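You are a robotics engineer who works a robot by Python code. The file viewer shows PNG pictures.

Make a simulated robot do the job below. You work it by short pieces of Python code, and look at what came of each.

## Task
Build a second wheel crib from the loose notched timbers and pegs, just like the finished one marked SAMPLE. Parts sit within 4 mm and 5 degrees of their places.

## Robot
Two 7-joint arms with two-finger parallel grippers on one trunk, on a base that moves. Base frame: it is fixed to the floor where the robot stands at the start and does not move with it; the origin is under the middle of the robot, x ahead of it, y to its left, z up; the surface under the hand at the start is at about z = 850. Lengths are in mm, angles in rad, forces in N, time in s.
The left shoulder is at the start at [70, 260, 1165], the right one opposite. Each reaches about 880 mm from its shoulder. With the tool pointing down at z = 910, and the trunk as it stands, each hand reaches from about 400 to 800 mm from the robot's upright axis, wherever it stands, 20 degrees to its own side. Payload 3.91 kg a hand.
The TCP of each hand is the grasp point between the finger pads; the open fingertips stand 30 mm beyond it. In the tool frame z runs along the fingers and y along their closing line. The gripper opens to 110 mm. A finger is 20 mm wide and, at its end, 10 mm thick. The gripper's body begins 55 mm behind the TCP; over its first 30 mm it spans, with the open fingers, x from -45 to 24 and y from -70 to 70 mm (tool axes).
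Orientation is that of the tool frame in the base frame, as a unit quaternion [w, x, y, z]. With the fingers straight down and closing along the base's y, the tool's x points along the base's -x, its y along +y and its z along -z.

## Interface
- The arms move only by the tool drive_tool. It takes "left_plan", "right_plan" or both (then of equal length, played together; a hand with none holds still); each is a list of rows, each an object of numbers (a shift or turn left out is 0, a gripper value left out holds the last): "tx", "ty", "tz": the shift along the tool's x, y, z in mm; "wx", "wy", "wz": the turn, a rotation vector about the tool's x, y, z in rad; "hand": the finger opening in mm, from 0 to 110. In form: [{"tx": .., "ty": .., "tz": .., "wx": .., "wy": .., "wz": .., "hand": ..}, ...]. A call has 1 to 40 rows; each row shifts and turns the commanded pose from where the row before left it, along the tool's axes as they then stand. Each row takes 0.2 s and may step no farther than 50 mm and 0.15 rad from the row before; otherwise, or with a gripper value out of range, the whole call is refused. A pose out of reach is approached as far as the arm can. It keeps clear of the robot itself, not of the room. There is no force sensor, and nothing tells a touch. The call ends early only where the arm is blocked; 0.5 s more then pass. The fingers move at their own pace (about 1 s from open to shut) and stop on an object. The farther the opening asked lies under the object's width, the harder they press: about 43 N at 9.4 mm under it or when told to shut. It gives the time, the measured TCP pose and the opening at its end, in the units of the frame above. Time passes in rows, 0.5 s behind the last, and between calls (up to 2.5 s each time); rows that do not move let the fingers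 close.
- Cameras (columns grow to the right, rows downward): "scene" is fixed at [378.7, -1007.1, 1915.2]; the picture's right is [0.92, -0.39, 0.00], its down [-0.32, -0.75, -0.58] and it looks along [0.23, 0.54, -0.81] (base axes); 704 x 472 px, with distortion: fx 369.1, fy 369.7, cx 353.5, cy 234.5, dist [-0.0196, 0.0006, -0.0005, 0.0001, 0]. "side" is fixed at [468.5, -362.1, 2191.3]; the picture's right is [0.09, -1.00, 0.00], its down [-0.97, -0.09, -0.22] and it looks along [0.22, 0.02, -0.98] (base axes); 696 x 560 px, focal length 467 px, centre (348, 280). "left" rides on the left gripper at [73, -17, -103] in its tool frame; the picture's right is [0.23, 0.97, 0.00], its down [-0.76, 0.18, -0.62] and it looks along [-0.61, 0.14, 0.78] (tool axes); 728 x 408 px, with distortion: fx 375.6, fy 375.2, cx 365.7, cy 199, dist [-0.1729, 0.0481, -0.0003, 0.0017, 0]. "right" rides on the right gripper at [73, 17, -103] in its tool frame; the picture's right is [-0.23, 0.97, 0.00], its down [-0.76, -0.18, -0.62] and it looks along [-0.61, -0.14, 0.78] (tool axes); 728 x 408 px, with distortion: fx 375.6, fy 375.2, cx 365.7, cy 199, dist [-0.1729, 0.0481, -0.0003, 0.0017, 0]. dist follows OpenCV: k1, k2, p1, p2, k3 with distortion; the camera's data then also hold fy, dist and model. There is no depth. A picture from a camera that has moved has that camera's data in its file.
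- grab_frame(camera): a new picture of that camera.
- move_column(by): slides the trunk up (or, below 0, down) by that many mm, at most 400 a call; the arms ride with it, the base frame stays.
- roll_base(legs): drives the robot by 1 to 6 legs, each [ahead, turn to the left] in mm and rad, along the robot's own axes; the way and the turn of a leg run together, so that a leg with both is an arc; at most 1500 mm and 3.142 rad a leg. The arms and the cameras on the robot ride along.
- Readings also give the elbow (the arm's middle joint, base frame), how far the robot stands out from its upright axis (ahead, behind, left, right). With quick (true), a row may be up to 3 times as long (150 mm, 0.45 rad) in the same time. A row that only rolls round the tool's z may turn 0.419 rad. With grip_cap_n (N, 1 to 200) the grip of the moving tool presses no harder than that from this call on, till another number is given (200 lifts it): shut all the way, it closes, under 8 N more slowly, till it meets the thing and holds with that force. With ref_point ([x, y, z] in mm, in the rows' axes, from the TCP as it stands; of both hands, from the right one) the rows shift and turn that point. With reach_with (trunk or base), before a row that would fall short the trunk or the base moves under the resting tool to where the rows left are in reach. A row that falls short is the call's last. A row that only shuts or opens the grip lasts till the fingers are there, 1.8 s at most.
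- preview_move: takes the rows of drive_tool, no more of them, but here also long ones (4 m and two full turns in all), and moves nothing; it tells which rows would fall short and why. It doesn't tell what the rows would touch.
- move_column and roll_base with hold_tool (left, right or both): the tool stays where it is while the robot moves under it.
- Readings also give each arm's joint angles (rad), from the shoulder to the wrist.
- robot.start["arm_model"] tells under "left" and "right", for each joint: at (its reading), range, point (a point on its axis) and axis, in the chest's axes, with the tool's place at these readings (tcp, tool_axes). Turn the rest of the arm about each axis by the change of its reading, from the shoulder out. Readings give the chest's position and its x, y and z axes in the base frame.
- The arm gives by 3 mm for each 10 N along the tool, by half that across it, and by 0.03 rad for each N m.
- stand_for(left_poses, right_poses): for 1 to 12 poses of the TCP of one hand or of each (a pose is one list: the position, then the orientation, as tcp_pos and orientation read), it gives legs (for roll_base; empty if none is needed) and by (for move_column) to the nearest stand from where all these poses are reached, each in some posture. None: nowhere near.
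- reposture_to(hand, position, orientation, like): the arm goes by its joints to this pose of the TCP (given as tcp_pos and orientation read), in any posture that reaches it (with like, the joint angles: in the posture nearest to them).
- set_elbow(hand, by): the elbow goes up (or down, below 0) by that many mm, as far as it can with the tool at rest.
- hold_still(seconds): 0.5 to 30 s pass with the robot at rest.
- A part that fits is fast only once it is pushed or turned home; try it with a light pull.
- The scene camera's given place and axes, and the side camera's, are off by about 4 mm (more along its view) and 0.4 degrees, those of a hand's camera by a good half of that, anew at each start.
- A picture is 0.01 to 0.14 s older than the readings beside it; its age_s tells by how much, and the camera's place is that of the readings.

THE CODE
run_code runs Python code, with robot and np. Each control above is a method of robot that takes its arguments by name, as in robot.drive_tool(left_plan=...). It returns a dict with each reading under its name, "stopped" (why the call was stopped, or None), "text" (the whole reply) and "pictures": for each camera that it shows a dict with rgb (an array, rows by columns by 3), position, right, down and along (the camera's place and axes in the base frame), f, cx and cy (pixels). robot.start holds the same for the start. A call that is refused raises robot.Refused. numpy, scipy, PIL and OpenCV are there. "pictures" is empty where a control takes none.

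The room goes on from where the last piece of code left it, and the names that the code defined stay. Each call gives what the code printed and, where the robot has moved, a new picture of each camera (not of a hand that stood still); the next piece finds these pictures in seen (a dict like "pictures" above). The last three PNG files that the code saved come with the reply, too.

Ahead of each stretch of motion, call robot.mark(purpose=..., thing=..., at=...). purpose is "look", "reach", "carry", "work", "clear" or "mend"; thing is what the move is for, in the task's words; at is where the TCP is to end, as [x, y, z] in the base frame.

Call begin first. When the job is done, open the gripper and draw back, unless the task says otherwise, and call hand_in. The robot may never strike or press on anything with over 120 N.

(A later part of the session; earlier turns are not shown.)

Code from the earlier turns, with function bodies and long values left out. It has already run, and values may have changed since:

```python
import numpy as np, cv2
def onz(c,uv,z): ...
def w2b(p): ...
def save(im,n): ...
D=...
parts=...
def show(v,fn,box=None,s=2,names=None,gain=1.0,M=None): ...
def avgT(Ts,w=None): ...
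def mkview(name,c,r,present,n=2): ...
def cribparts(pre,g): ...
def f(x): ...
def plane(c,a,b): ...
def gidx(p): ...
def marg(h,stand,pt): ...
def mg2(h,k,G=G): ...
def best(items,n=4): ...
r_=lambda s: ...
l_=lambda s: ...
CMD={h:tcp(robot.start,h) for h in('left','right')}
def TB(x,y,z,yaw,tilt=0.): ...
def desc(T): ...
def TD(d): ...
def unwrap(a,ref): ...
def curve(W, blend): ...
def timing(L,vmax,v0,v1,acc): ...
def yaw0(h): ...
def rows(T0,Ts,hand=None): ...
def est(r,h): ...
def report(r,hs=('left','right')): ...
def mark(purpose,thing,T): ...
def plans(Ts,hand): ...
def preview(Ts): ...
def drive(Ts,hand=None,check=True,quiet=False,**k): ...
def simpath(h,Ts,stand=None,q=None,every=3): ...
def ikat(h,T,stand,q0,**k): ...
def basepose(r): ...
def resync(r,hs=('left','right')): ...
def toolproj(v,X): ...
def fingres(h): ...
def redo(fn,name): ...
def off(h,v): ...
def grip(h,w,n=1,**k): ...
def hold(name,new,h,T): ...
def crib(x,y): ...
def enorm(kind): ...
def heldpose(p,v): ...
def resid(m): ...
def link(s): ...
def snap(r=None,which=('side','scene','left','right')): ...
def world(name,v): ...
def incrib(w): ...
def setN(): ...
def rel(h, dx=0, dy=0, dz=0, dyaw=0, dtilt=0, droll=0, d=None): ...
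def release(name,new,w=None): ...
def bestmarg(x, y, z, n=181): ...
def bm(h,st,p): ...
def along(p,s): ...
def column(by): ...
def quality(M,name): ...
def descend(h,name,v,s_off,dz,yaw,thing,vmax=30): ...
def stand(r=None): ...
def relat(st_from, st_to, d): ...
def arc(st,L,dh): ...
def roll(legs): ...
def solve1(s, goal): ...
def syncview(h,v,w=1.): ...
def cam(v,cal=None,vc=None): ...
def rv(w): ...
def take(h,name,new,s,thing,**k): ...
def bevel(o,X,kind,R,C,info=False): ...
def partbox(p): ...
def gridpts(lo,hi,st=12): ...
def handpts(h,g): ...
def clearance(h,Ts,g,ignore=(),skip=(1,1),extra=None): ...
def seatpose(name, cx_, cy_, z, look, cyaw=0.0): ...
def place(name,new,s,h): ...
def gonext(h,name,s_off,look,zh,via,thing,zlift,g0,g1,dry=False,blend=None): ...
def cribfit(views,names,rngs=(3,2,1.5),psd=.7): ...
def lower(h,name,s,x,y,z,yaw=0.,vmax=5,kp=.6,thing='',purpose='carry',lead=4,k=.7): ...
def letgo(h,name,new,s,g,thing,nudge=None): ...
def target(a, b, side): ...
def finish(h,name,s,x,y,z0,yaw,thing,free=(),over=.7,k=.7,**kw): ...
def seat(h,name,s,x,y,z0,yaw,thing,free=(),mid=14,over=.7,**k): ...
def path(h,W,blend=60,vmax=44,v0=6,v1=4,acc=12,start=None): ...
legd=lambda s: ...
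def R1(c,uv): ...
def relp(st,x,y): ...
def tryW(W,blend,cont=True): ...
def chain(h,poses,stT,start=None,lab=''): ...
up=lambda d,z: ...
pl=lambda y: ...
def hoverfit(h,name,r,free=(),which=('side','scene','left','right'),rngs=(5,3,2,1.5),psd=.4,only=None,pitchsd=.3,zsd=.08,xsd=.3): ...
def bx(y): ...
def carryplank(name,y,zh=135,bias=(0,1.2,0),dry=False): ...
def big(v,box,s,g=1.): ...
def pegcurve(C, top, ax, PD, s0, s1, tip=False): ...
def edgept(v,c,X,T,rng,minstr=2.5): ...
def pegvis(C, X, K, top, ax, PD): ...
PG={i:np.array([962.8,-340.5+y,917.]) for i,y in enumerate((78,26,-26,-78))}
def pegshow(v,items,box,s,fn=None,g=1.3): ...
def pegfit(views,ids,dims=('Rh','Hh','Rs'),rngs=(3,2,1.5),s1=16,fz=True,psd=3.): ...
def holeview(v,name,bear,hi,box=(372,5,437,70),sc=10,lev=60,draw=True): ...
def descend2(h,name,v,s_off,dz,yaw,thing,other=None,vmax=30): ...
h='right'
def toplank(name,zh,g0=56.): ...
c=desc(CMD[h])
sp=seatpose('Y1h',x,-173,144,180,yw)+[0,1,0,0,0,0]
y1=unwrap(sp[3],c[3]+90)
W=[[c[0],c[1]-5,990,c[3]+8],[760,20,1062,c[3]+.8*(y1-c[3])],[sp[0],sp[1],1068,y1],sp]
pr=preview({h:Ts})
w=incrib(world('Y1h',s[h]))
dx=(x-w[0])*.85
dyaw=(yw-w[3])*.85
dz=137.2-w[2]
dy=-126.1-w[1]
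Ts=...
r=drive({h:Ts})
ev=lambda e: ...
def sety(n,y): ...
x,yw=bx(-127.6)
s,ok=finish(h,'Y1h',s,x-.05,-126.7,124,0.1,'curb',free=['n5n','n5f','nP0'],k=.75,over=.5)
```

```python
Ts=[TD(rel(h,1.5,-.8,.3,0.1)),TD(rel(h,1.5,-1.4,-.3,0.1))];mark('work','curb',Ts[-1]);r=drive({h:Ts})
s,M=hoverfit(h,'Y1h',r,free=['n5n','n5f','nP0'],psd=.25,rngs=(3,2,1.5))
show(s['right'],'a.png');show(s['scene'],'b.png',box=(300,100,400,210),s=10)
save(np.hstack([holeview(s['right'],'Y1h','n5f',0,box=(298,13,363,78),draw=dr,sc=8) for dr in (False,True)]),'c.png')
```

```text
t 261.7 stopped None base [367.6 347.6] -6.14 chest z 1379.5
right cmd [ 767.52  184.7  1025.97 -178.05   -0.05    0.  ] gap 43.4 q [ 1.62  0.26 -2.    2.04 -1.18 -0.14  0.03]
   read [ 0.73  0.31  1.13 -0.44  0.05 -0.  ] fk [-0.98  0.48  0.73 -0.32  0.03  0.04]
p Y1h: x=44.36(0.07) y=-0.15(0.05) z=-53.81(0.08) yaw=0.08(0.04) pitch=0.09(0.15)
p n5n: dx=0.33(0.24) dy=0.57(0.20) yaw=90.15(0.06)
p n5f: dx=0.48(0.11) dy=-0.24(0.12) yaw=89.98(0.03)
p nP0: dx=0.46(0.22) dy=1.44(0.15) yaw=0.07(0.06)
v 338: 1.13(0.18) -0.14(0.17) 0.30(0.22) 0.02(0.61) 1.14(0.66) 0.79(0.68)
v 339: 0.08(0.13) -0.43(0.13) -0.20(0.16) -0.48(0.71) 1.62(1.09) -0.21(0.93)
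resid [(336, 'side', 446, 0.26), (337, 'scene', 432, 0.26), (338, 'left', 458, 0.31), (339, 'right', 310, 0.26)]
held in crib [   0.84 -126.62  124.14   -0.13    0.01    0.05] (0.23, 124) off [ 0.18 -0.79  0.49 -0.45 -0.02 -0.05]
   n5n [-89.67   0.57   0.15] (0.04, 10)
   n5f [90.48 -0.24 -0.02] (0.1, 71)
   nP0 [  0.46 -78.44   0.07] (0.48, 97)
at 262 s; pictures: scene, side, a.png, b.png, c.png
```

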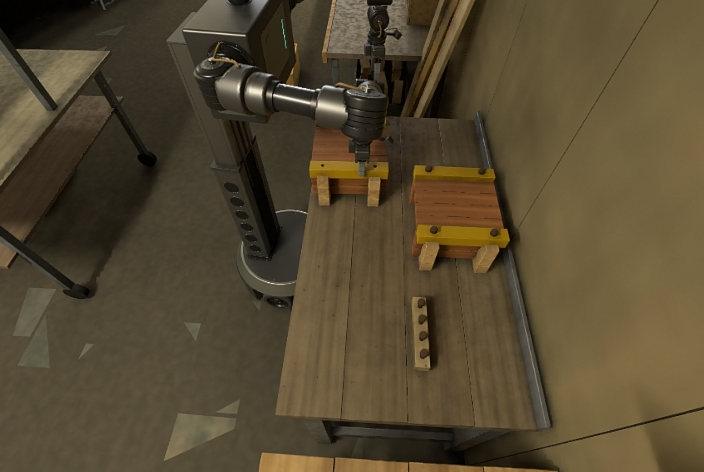

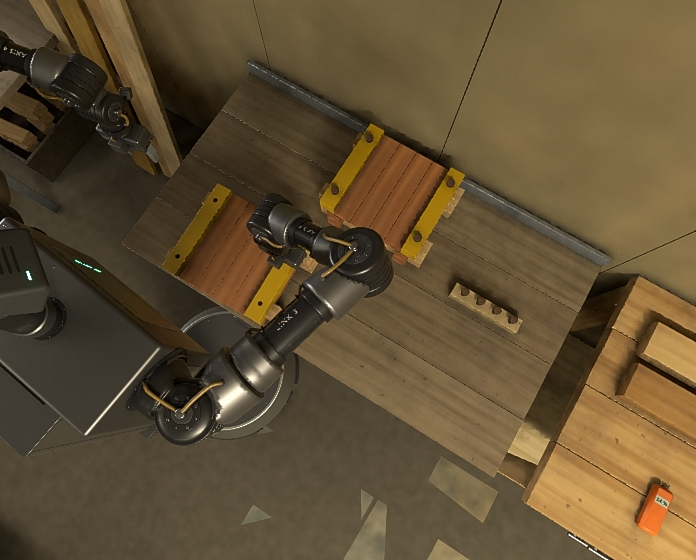

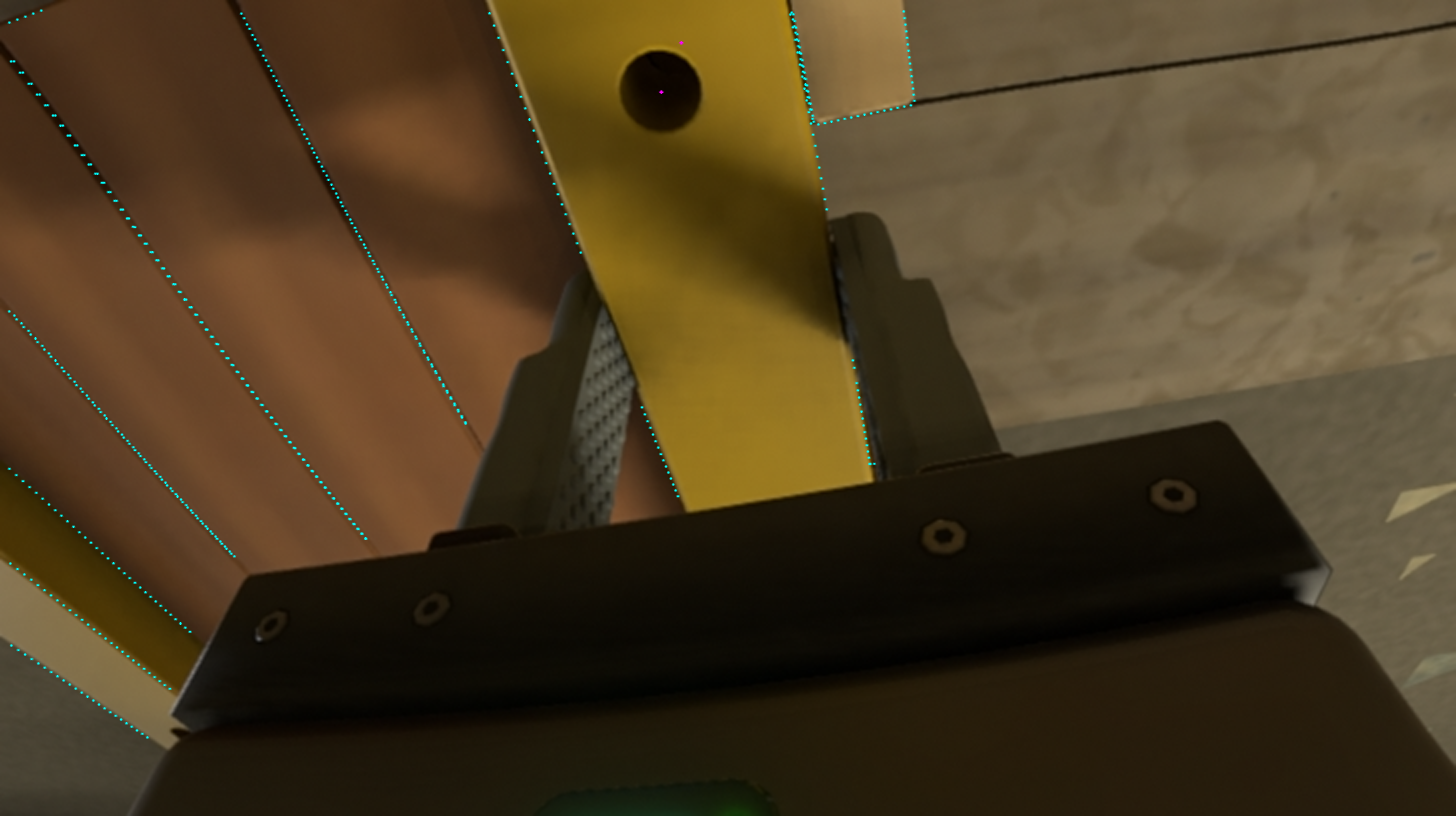

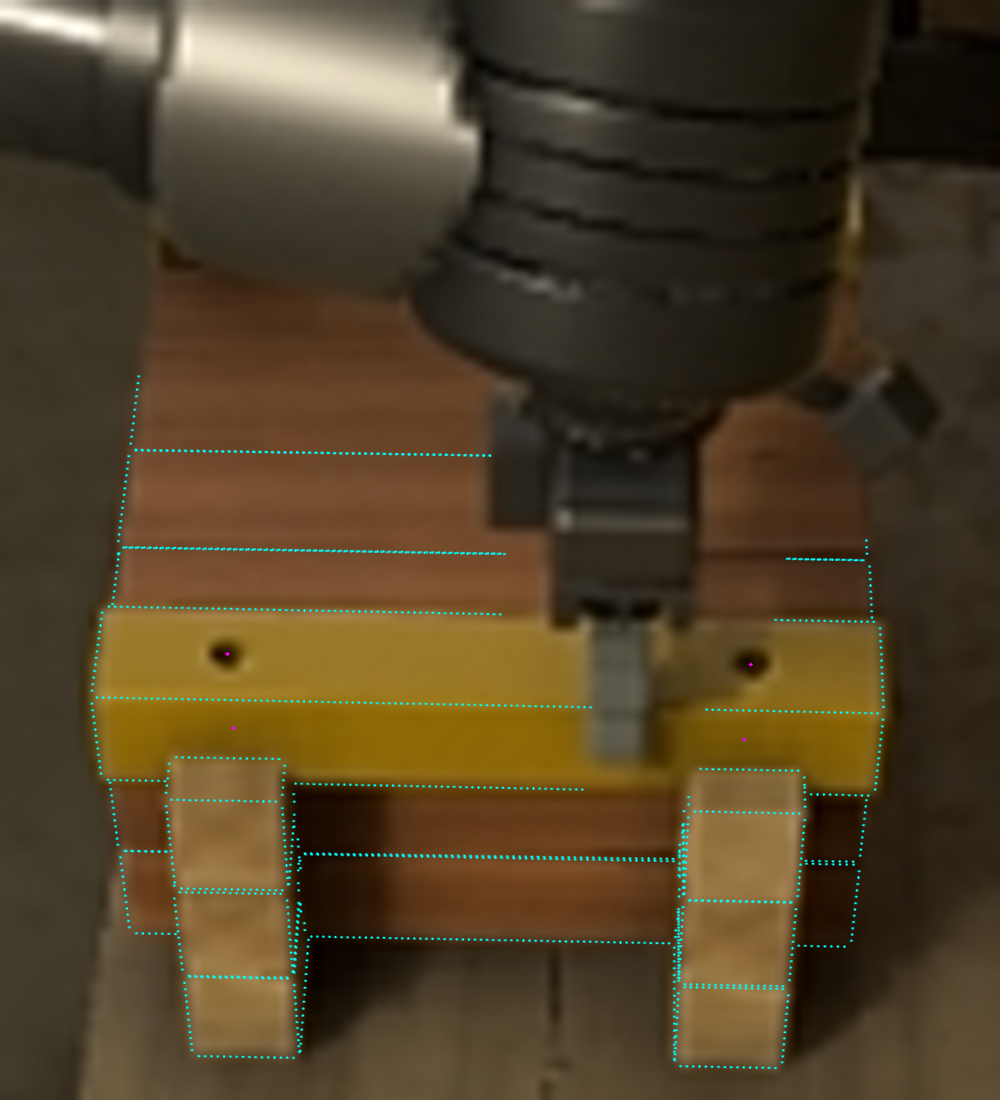

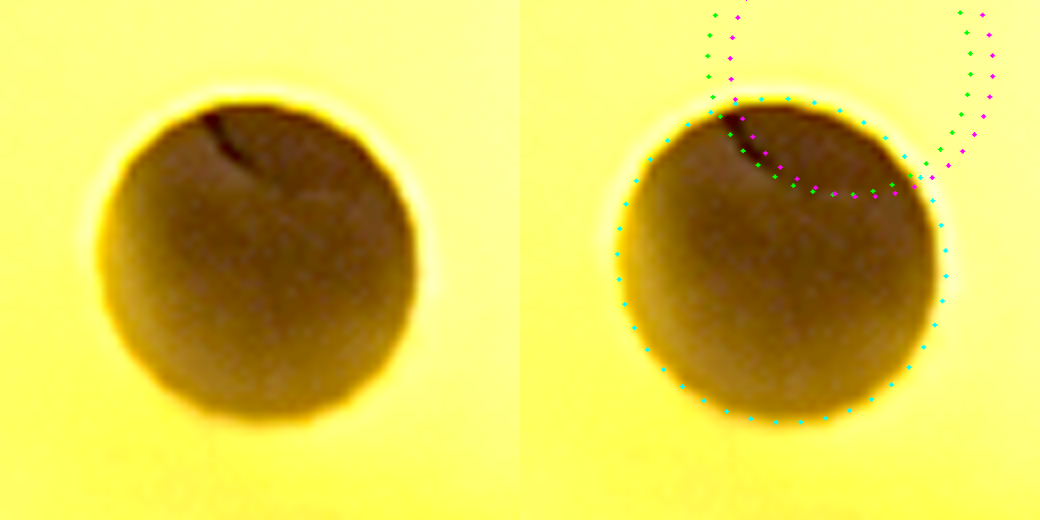

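```python
T=TD(rel(h,-0.3,-1.4,0.2,0.05));mark('work','curb',T);r=drive({h:[T]})
s,M=hoverfit(h,'Y1h',r,free=['n5n','n5f','nP0'],psd=.25,rngs=(3,2,1.5))
save(np.hstack([holeview(s['right'],'Y1h','n5f',0,box=(298,13,363,78),draw=dr,sc=8,lev=40) for dr in (False,True)]),'c.png')
```

```text
t 262.1 stopped None base [367.6 347.6] -6.14 chest z 1379.6
right cmd [ 767.26  183.29 1026.17 -178.     -0.05    0.  ] gap 43.4 q [ 1.62  0.26 -2.    2.04 -1.18 -0.13  0.03]
   read [-0.32  0.74  0.43 -0.49 -0.17 -0.05] fk [ 0.07  1.56  0.68 -0.58 -0.1   0.08]
p Y1h: x=44.35(0.07) y=-0.16(0.05) z=-53.77(0.08) yaw=0.08(0.04) pitch=0.07(0.15)
p n5n: dx=0.27(0.24) dy=0.54(0.20) yaw=90.14(0.06)
p n5f: dx=0.41(0.11) dy=-0.11(0.12) yaw=89.93(0.03)
p nP0: dx=0.47(0.22) dy=1.41(0.15) yaw=0.08(0.06)
v 342: 1.12(0.18) -0.10(0.17) 0.38(0.22) 0.21(0.61) 1.37(0.66) 1.05(0.68)
v 343: 0.16(0.13) -0.99(0.13) -0.03(0.16) 0.67(0.72) 1.07(1.10) 0.61(0.93)
resid [(340, 'side', 446, 0.27), (341, 'scene', 434, 0.26), (342, 'left', 454, 0.31), (343, 'right', 322, 0.29)]
held in crib [   0.53 -127.27  124.42   -0.05   -0.2     0.02] (0.23, 129) off [ 0.34 -0.01  0.36 -0.42 -0.22 -0.02]
   n5n [-89.73   0.54   0.14] (0.02, 11)
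   n5f [90.41 -0.11 -0.07] (0.15, 82)
   nP0 [  0.47 -78.47   0.08] (0.5, 98)
at 262 s; pictures: scene, side, c.png
```

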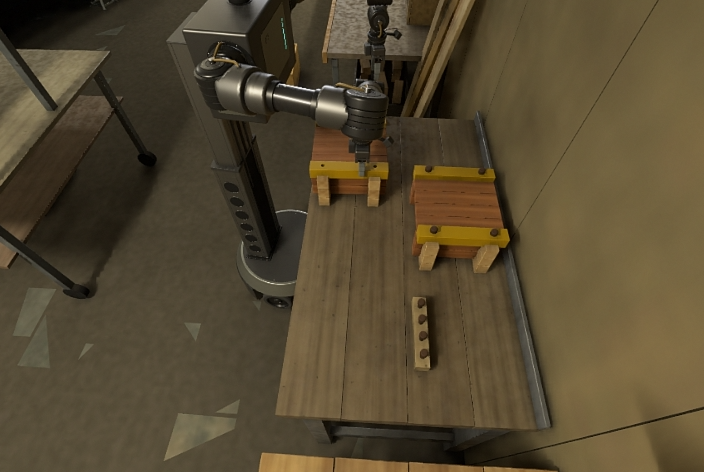

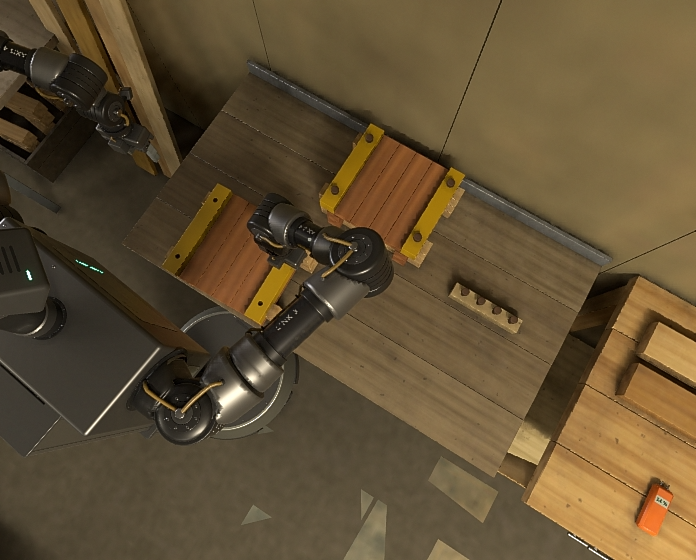

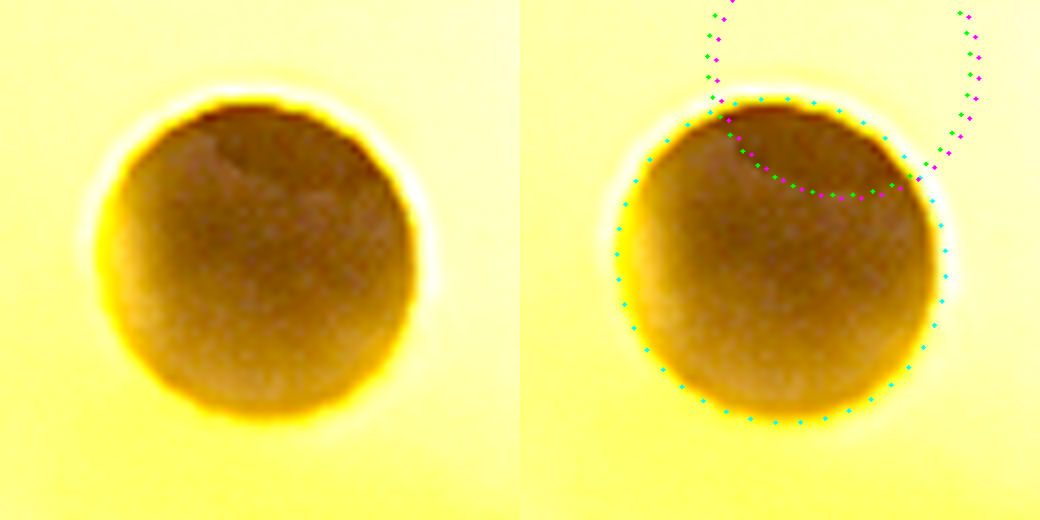

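```python
r=letgo(h,'Y1h','nCr',s,60,'curb')
HO=[crib(a,b) for a,b in((90,127.6),(-90,127.6),(90,-127.6),(-90,-127.6))]
pts=[[p[0],p[1],z] for p in PG.values() for z in(933,1010)]+[[p[0],p[1],z] for p in HO for z in(1038,1125)]+[[850,-100,1100],[780,100,1130]]
pts=np.array(pts);print(np.round(HO))
res=[]
for X in range(160,381,20):
  for Y in range(-60,200,20):
    for hd in range(10,81,5):
      for cz in (1340,1380,1420):
        m=marg('right',(X,Y,hd,cz),pts.T);res.append((m.min(),X,Y,hd,cz))
res.sort(reverse=True)
for a in res[:12]: print(np.round(a,2))
for hd in range(10,81,5): print([np.round(a,2) for a in res if a[3]==hd][0])
c=cam(s['scene'])
for nm,uv,z in (('wheel',(147,163),0),('wheel2',(76,297),0),('table corner',(110,52),850),('table corner',(110,52),900),('box',(292,100),0)): print(nm,w2b(np.array(onz(c,np.array(uv,float),z)).reshape(-1,3)[0]).round())
```

```text
t 262.7 stopped None base [367.7 347.6] -6.14 chest z 1379.7
right cmd [ 767.26  183.29 1026.17 -178.     -0.05    0.  ] gap 59.6 q [ 1.62  0.27 -2.    2.04 -1.18 -0.13  0.02]
   read [-0.51 -0.24 -0.47 -0.13 -0.08  0.09] fk [ 0.09  0.64  0.53 -0.07 -0.12  0.04]
[[805. 440.]
 [625. 434.]
 [813. 184.]
 [633. 179.]]
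[  25.78  260.     60.     40.   1420.  ]
[  23.74  240.     60.     40.   1420.  ]
[  19.42  240.     80.     35.   1380.  ]
[  19.29  240.     40.     40.   1380.  ]
[  19.13  260.    100.     35.   1420.  ]
[  17.03  260.     80.     35.   1420.  ]
[  16.83  220.     40.     45.   1420.  ]
[  16.65  260.     40.     40.   1420.  ]
[  16.44  280.     80.     35.   1420.  ]
[  16.07  220.     60.     40.   1380.  ]
[  15.39  280.     80.     35.   1380.  ]
[  14.91  260.     80.     40.   1420.  ]
[ -72.57  300.    180.     10.   1340.  ]
[ -28.86  280.    180.     15.   1340.  ]
[  -9.05  300.    180.     20.   1340.  ]
[   0.72  300.    140.     25.   1340.  ]
[  11.33  260.    120.     30.   1380.  ]
[  19.42  240.     80.     35.   1380.  ]
[  25.78  260.     60.     40.   1420.  ]
[  16.83  220.     40.     45.   1420.  ]
[   4.46  200.      0.     50.   1420.  ]
[  -9.79  200.    -40.     55.   1420.  ]
[ -18.14  180.    -60.     60.   1420.  ]
[ -50.18  160.    -60.     65.   1420.  ]
[ -99.17  160.    -60.     70.   1420.  ]
[-106.98  380.      0.     75.   1420.  ]
[-101.25  340.      0.     80.   1420.  ]
wheel [-826. 1161.    0.]
wheel2 [-832.   83.    0.]
table corner [-642. 1151.  850.]
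table corner [-575. 1062.  900.]
box [ 129. 1974.    0.]
at 263 s; pictures: scene, right, side
```

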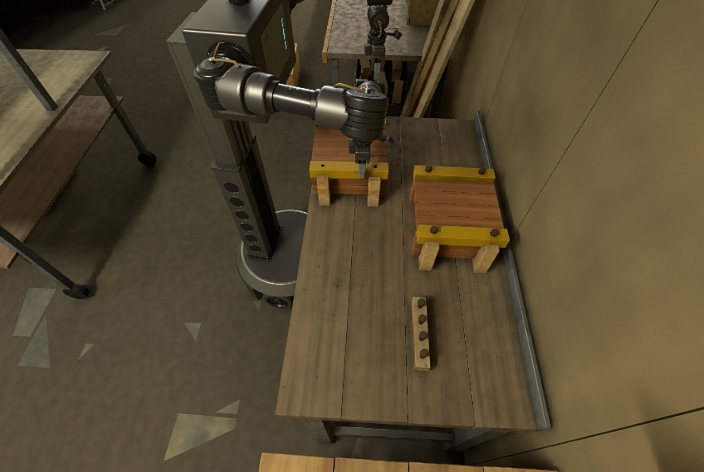

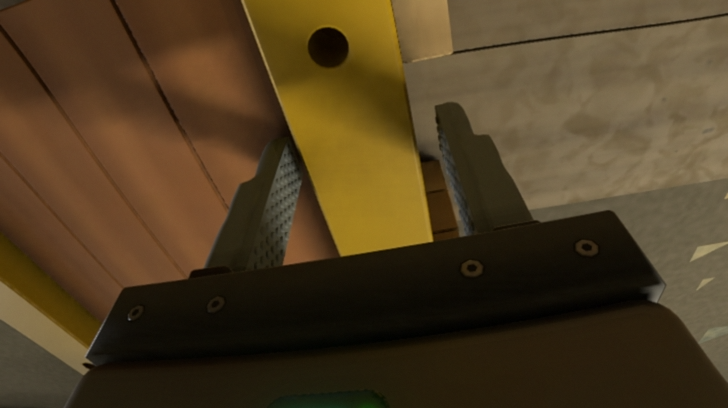

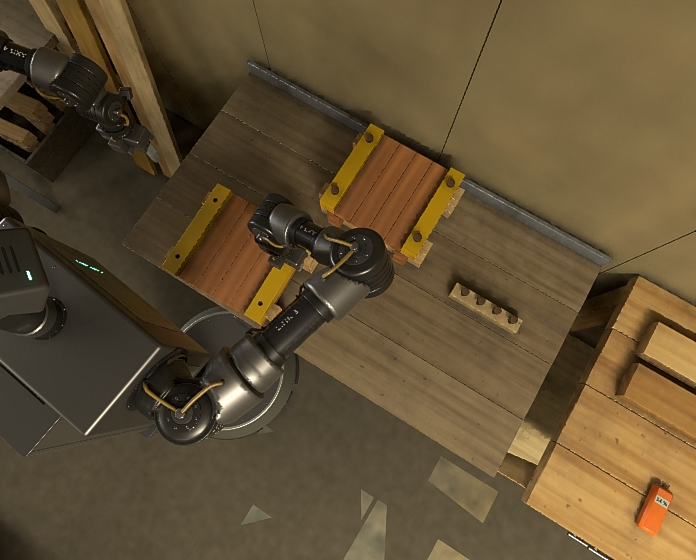

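```python
s=snap();M=cribfit(list(s.values()),['nCr','n5f','n5n','nP0'],psd=.5)
save(np.hstack([holeview(s['right'],'nCr','n5f',0,box=(296,15,361,80),draw=dr,sc=8,lev=40) for dr in (False,True)]),'c.png')
np.set_printoptions(linewidth=200)
for stT in ((260,60,40,1420),(240,60,40,1400),(260,60,40,1380),(260,80,36,1380),(280,80,36,1400),(260,100,33,1380),(280,100,33,1380),(300,100,33,1380)):
    print(stT,np.round([bm('right',stT,p_)[0] for p_ in pts],2))
```

```text
nCr [   0.42 -127.48  124.      0.02] (0.14, 145)
   n5f [90.78 -0.22 92.    0.03] (0.18, 69)
   n5n [-89.03   0.5   92.     0.32] (0.35, 14)
   nP0 [  0.49 -78.46 124.     0.1 ] (0.44, 93)
(260, 60, 40, 1420) [0.67 0.47 0.69 0.48 0.64 0.48 0.49 0.57 0.11 0.2  0.2  0.22 0.41 0.38 0.31 0.19 0.41 0.32]
(240, 60, 40, 1400) [0.61 0.44 0.6  0.42 0.56 0.44 0.4  0.45 0.03 0.16 0.22 0.24 0.42 0.36 0.3  0.2  0.45 0.33]
(260, 60, 40, 1380) [0.58 0.47 0.6  0.45 0.63 0.44 0.57 0.39 0.18 0.21 0.21 0.22 0.4  0.36 0.23 0.15 0.38 0.29]
(260, 80, 36, 1380) [0.53 0.45 0.59 0.45 0.59 0.43 0.46 0.38 0.12 0.16 0.17 0.18 0.39 0.37 0.24 0.16 0.42 0.32]
(280, 80, 36, 1400) [0.58 0.45 0.61 0.44 0.68 0.42 0.55 0.41 0.13 0.18 0.14 0.17 0.41 0.39 0.23 0.14 0.36 0.25]
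(260, 100, 33, 1380) [0.53 0.43 0.54 0.43 0.54 0.41 0.34 0.36 0.1  0.14 0.16 0.17 0.4  0.38 0.23 0.16 0.45 0.32]
(280, 100, 33, 1380) [0.55 0.45 0.55 0.44 0.58 0.43 0.48 0.38 0.13 0.17 0.13 0.16 0.4  0.38 0.2  0.11 0.37 0.25]
(300, 100, 33, 1380) [0.55 0.45 0.55 0.46 0.56 0.45 0.61 0.41 0.16 0.19 0.11 0.14 0.39 0.39 0.18 0.08 0.28 0.15]
at 263 s; pictures: c.png
```

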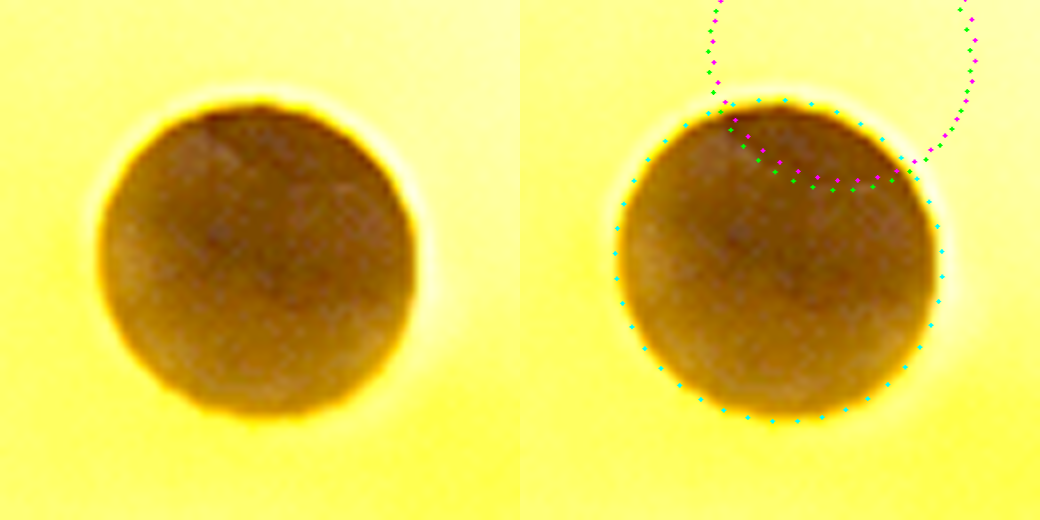

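```python
crit=pts[[6,7,8,9,10,11,14,15,17]]
res=[]
import time;t0=time.time()
for X in (240,270,300):
  for Y in (50,80,110):
    for hd in (40,44,48):
      for cz in (1380,1410):
        m=[bestmarg(*( (lambda a,d0,d1:(d0*np.cos(a)+d1*np.sin(a),-(-d0*np.sin(a)+d1*np.cos(a))))(np.radians(hd),p_[0]-X,p_[1]-Y)),p_[2]-cz,n=121)[0] for p_ in crit];res.append((min(m),X,Y,hd,cz,np.round(m,2)))
res.sort(key=lambda a:-a[0]);print(time.time()-t0)
for a in res[:14]: print(a[1:5],a[5])
for p_ in crit: print(p_.round(),bm('right',res[0][1:5],p_)[1])
```

```text
2.4849274158477783
(240, 50, 44, 1380) [0.53 0.39 0.22 0.27 0.28 0.29 0.21 0.14 0.22]
(270, 50, 44, 1410) [0.62 0.36 0.27 0.31 0.25 0.27 0.24 0.13 0.23]
(300, 50, 40, 1410) [0.77 0.4  0.14 0.2  0.12 0.14 0.25 0.16 0.17]
(270, 50, 40, 1380) [0.65 0.39 0.1  0.17 0.15 0.17 0.23 0.18 0.28]
(270, 80, 40, 1410) [0.51 0.49 0.27 0.31 0.23 0.25 0.21 0.1  0.24]
(240, 50, 48, 1410) [0.48 0.3  0.34 0.32 0.35 0.36 0.22 0.1  0.27]
(240, 50, 48, 1380) [0.56 0.44 0.33 0.3  0.35 0.38 0.18 0.08 0.18]
(240, 80, 40, 1410) [0.07 0.39 0.21 0.27 0.25 0.29 0.27 0.15 0.27]
(270, 80, 40, 1380) [0.54 0.39 0.3  0.32 0.25 0.25 0.18 0.07 0.2 ]
(300, 80, 40, 1410) [0.67 0.3  0.27 0.32 0.19 0.2  0.2  0.06 0.16]
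(240, 80, 44, 1380) [0.33 0.38 0.36 0.29 0.33 0.36 0.17 0.05 0.25]
(270, 50, 48, 1410) [0.65 0.38 0.38 0.34 0.32 0.33 0.19 0.05 0.19]
(300, 50, 44, 1380) [0.32 0.49 0.31 0.29 0.22 0.22 0.17 0.05 0.13]
(270, 50, 40, 1410) [0.59 0.44 0.04 0.17 0.16 0.17 0.3  0.2  0.29]
[ 963. -416.  933.] [ 0.9   1.46 -1.92  0.81 -0.66  0.56]
[ 963. -416. 1010.] [1.56 1.12 2.18 0.88 1.08 0.37]
[ 805.  440. 1038.] [ 1.56 -0.16 -2.33  0.53 -1.12  0.63]
[ 805.  440. 1125.] [ 1.74 -0.12 -2.29  0.69 -1.19  0.66]
[ 625.  434. 1038.] [ 1.64 -0.12 -2.03  1.25 -1.15  0.21]
[ 625.  434. 1125.] [ 1.85 -0.09 -2.03  1.36 -1.15  0.37]
[ 633.  179. 1038.] [ 1.79  0.32 -2.26  2.28 -0.95 -0.22]
[ 633.  179. 1125.] [ 2.04  0.18 -2.34  2.36 -0.77 -0.09]
[ 780.  100. 1130.] [ 2.03  0.82 -2.22  2.2  -1.15  0.08]
at 263 s; pictures: none, as the robot has not moved
```

```python
stD=np.array([252,55,42,1380.]);c=desc(CMD[h]);st=stand()
Tup=path(h,[[c[0],c[1],1095,c[3]]],vmax=40)
cD=relat(st,stD,[c[0],c[1],1095,c[3]]);print(cD)
def chain2(poses,lab=''):
    Ts=list(Tup[-1:]);Ts=path(h,[desc(Tup[-1])],vmax=150,v0=150,v1=150)
    for d in poses:
        d=relat(stD,st,list(d)+[0]*(6-len(d)));Ts+=path(h,[d],vmax=150,v0=150,v1=150,start=Ts[-1])
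    pr=robot.preview_move(**plans({h:Ts},None));print(lab,len(Ts),pr['text'][:250]);return Ts
for yr in (180,):
  for i,(ho,yh) in enumerate(zip(HO,(200,200,200,200))):
    p_=PG[i]
    Ts=chain2([[820,0,1100,200],[p_[0],p_[1],1010,yr],[p_[0],p_[1],933,yr],[p_[0],p_[1],1010,yr],[830,-60,1110,190],[ho[0],ho[1],1120 if i<3 else 1108,yh],[ho[0],ho[1],1038,yh]],i)
    simpath(h,Ts,every=3)
```

```text
[np.float64(640.8573136191163), np.float64(243.35427779972963), 1095, np.float64(-129.83495948441865)]
0 16 every row is in reach
0 [ 1.8   0.28 -1.97  2.13 -1.17  0.01  0.1 ] 0.0 [ 767.26  183.29 1095.   -178.  ]
3 [ 1.9   1.16 -2.07  2.21 -1.34 -0.01 -0.18] 0.0 [ 705.43 -112.5  1100.    151.83]
6 [ 1.43  1.54 -1.84  1.37 -1.17  0.08 -0.99] 0.0 [ 603.23 -396.06 1010.    131.83]
9 [ 1.34  1.55 -1.53  1.85 -1.39 -0.06 -0.62] 0.0 [ 635.31 -278.02 1060.    136.83]
12 [ 1.85  0.64 -2.03  1.86 -1.23  0.13  0.09] 0.0 [ 845.13   15.98 1115.    146.83]
15 [ 1.57 -0.2  -2.33  0.55 -1.11  0.62 -0.29] 0.0 [1022.86  191.92 1038.    151.83]
1 17 every row is in reach
0 [ 1.8   0.28 -1.97  2.13 -1.17  0.01  0.1 ] 0.0 [ 767.26  183.29 1095.   -178.  ]
3 [ 1.9   1.16 -2.07  2.21 -1.34 -0.01 -0.18] 0.0 [ 705.43 -112.5  1100.    151.83]
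6 [ 1.4   1.58 -1.84  1.26 -1.15  0.13 -1.13] 0.0 [ 565.56 -429.16 1010.    131.83]
9 [ 1.23  1.62 -1.52  1.67 -1.28 -0.01 -0.85] 0.0 [ 599.51 -339.43 1043.33  135.17]
12 [ 1.89  0.95 -2.04  2.28 -1.3   0.01  0.23] 0.0 [ 725.26  -39.38 1112.5   144.33]
15 [ 1.82 -0.15 -2.    1.34 -1.17  0.34  0.32] 0.0 [ 898.86  322.4  1120.    151.83]
16 [ 1.64 -0.17 -2.03  1.24 -1.14  0.21  0.26] 0.0 [ 898.86  322.4  1038.    151.83]
2 15 right hand would fall short: row 12, 15 (row 12: joint 5 at its end (1 is at the shoulder); short by 106.0 mm and 0.052 rad; another posture of the arm reaches the last pose; with reach_with the robot looks for a place from which the rows are in reac
0 [ 1.8   0.28 -1.97  2.13 -1.17  0.01  0.1 ] 0.0 [ 767.26  183.29 1095.   -178.  ]
3 [ 1.9   1.16 -2.07  2.21 -1.34 -0.01 -0.18] 0.0 [ 705.43 -112.5  1100.    151.83]
6 [ 1.35  1.6  -1.85  1.13 -1.12  0.21 -1.27] 0.0 [ 528.13 -462.4  1010.    131.83]
9 [ 1.18  1.67 -1.5   1.63 -1.25  0.02 -0.94] 0.0 [ 574.55 -361.59 1043.33  135.17]
12 [ 1.91  0.98 -2.06  2.13 -1.3   0.05  0.01] 0.0 [ 752.64  -71.93 1115.    146.83]
14 [ 1.67  0.63 -2.03  1.81 -1.16 -0.01 -0.03] 0.0 [ 837.88   16.11 1038.    151.83]
3 16 right hand would fall short: row 12, 15, 16 (row 12: joint 5 at its end (1 is at the shoulder); short by 105.0 mm and 0.035 rad; another posture of the arm reaches the last pose; with reach_with the robot looks for a place from which the rows are in 
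0 [ 1.8   0.28 -1.97  2.13 -1.17  0.01  0.1 ] 0.0 [ 767.26  183.29 1095.   -178.  ]
3 [ 1.9   1.16 -2.07  2.21 -1.34 -0.01 -0.18] 0.0 [ 705.43 -112.5  1100.    151.83]
6 [ 1.3   1.59 -1.88  0.94 -1.09  0.33 -1.41] 0.0 [ 491.03 -495.96 1010.    131.83]
9 [ 1.15  1.71 -1.51  1.57 -1.21  0.06 -1.03] 0.0 [ 549.82 -383.96 1043.33  135.17]
12 [ 1.91  1.07 -2.06  2.4  -1.32 -0.03  0.22] 0.0 [ 682.89  -57.78 1109.33  145.17]
15 [ 1.67  0.35 -2.06  2.28 -1.16 -0.22  0.68] 0.0 [ 713.88  146.59 1038.    151.83]
at 263 s; pictures: scene, side
```

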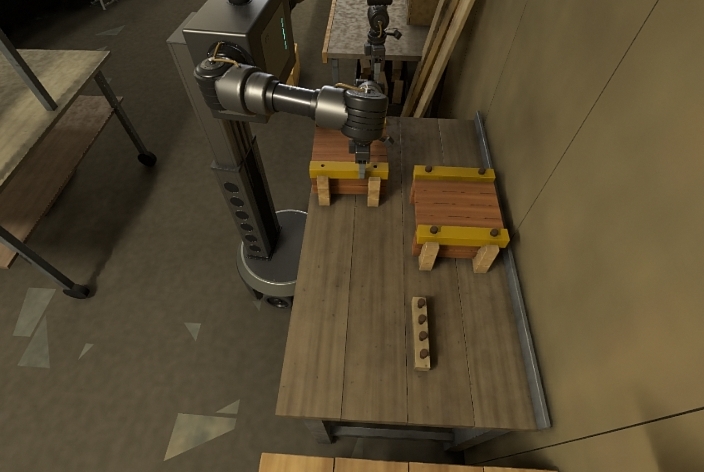

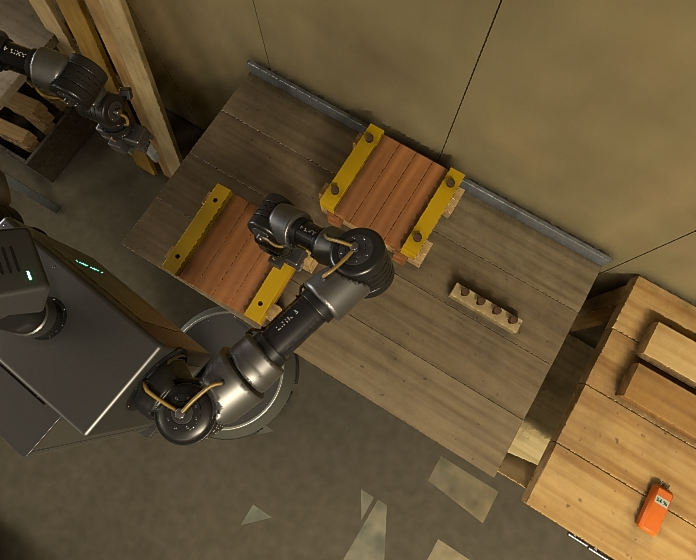

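```python
def fine(stT,Wlist,start):
    # full-resolution preview of a path as it would be at stand stT
    st=stand();cv=lambda d:relat(stT,st,list(d)+[0]*(6-len(d)))
    Ts=path(h,[desc(Tup[-1])],vmax=150,v0=150,v1=150)
    for d in start: Ts+=path(h,[cv(d)],vmax=150,v0=150,v1=150,start=Ts[-1])
    Ts+=path(h,[cv(d) for d in Wlist],vmax=45,blend=[(25,60)]+[120]*(len(Wlist)-2),start=Ts[-1])
    pr=robot.preview_move(**plans({h:Ts},None));return len(Ts),pr['text'][:110]
for stT in ([252,55,42,1380.],[258,65,39,1380.]):
    stT=np.array(stT);print(stT,np.round([bm('right',stT,p_)[0] for p_ in crit],2))
    for i,j in ((3,2),(2,3),(1,1),(0,0),(3,3)):
        p_=PG[i];ho=HO[j]
        start=[[860,-50,1080,200],[p_[0],p_[1],1000,200],[p_[0],p_[1],933,200]]
        for via in ([[900,-170,1020,200],[840,60,1100,200]],[[880,-170,1000,200],[810,40,1090,200]]):
            print(i,j,via[0],fine(stT,[[p_[0],p_[1],1005,200]]+via+[[ho[0],ho[1],1110,200]],start))
```

```text
[ 252.   55.   42. 1380.] [0.56 0.39 0.22 0.25 0.24 0.25 0.22 0.15 0.27]
3 2 [900, -170, 1020, 200] (27, 'every row is in reach')
3 2 [880, -170, 1000, 200] (27, 'every row is in reach')
2 3 [900, -170, 1020, 200] (28, 'every row is in reach')
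2 3 [880, -170, 1000, 200] (28, 'every row is in reach')
1 1 [900, -170, 1020, 200] (30, 'every row is in reach')
1 1 [880, -170, 1000, 200] (30, 'every row is in reach')
0 0 [900, -170, 1020, 200] (28, 'every row is in reach')
0 0 [880, -170, 1000, 200] (29, 'every row is in reach')
3 3 [900, -170, 1020, 200] (29, 'every row is in reach')
3 3 [880, -170, 1000, 200] (29, 'every row is in reach')
[ 258.   65.   39. 1380.] [0.52 0.39 0.15 0.2  0.19 0.21 0.24 0.16 0.3 ]
3 2 [900, -170, 1020, 200] (27, 'every row is in reach')
3 2 [880, -170, 1000, 200] (27, 'every row is in reach')
2 3 [900, -170, 1020, 200] (28, 'every row is in reach')
2 3 [880, -170, 1000, 200] (28, 'every row is in reach')
1 1 [900, -170, 1020, 200] (30, 'every row is in reach')
1 1 [880, -170, 1000, 200] (30, 'every row is in reach')
0 0 [900, -170, 1020, 200] (28, 'every row is in reach')
0 0 [880, -170, 1000, 200] (29, 'every row is in reach')
3 3 [900, -170, 1020, 200] (29, 'every row is in reach')
3 3 [880, -170, 1000, 200] (29, 'every row is in reach')
at 263 s; pictures: scene, side
```

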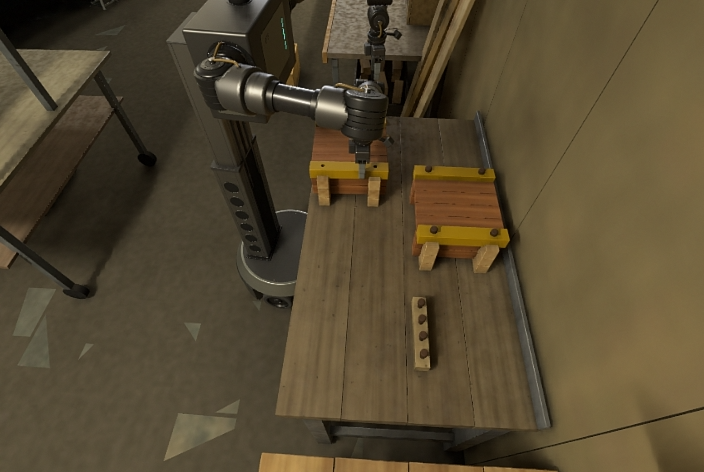

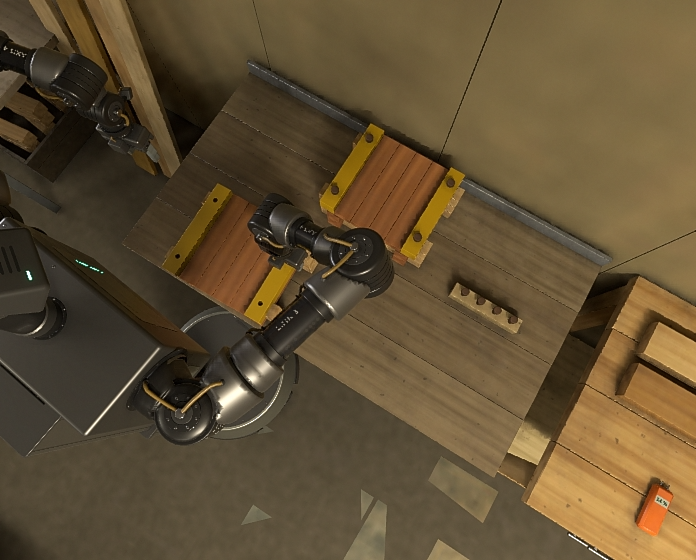

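```python
c=desc(CMD[h]);Ts=path(h,[[c[0],c[1],1092,c[3]]],vmax=40);mark('clear','curb',Ts[-1]);r=drive({h:Ts})
st=stand();stD=np.array([255,58,41.5,st[3]]);d=st[:2]-stD[:2];A=np.degrees(np.arctan2(d[1],d[0]));L=np.linalg.norm(d)
mark('reach','pegs',TD(relat(st,stD,desc(CMD[h]))))
r=roll([[0,(A-st[2])/.985],[-L,0],[0,(stD[2]-A)/.985]])
s=snap(r);M=cribfit(list(s.values()),['nCr','nCl','n5f','n5n','nP0','nP1','nP2','nP3'],psd=.3)
print(np.round([bm('right',stand(),p_)[0] for p_ in crit],2))
show(s['side'],'a.png');show(s['right'],'b.png')
```

```text
t 264.0 stopped None base [367.7 347.6] -6.14 chest z 1376.6
right cmd [ 767.26  183.29 1092.   -178.      0.      0.  ] gap 59.6 q [ 1.77  0.29 -1.93  2.13 -1.21  0.01  0.09]
   read [ 1.81 -1.56  0.7  -0.01 -0.14  0.09] fk [ 1.79 -1.37 -0.37 -0.04 -0.17  0.07]
t 271.4 stopped None base [254.2  59.4] 41.58 chest z 1377.0
left cmd [ 331.57  577.88 1106.92 -121.12    0.      0.  ] gap 59.5 q [ 1.89  0.93 -2.05  2.28 -1.27  0.    0.04]
   read [-0.46 -0.06  0.08  0.   -0.1  -0.33] fk [ 0.93  0.11 -0.17 -0.   -0.1  -0.33]
right cmd [ 646.58  244.49 1092.3  -130.8     0.      0.  ] gap 59.6 q [ 1.77  0.28 -1.93  2.13 -1.22  0.01  0.1 ]
   read [-0.01 -0.23  0.1  -0.02  0.09 -0.14] fk [ 0.03  0.46 -0.21  0.04  0.13 -0.1 ]
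[517.0, 284.0, 623.0, 410.0] [ 254.96   59.99   41.45 1377.  ]
   nCr [   0.72 -127.54  124.      0.13] (0.35, 216)
   nCl [  0.39 128.07 124.    -0.14] (0.14, 67)
   n5f [90.74 -0.2  92.    0.01] (0.14, 4)
   n5n [-88.86   0.75  92.     0.25] (0.27, 3)
   nP0 [  0.31 -78.56 124.     0.11] (0.25, 172)
   nP1 [  0.01 -26.65 124.     0.13] (0.2, 118)
   nP2 [ -0.16  25.76 124.     0.24] (0.42, 81)
   nP3 [  0.69  77.25 124.     0.29] (0.28, 60)
[0.56 0.4  0.23 0.26 0.25 0.26 0.19 0.13 0.27]
at 271 s; pictures: scene, right, left, side, a.png, b.png
```

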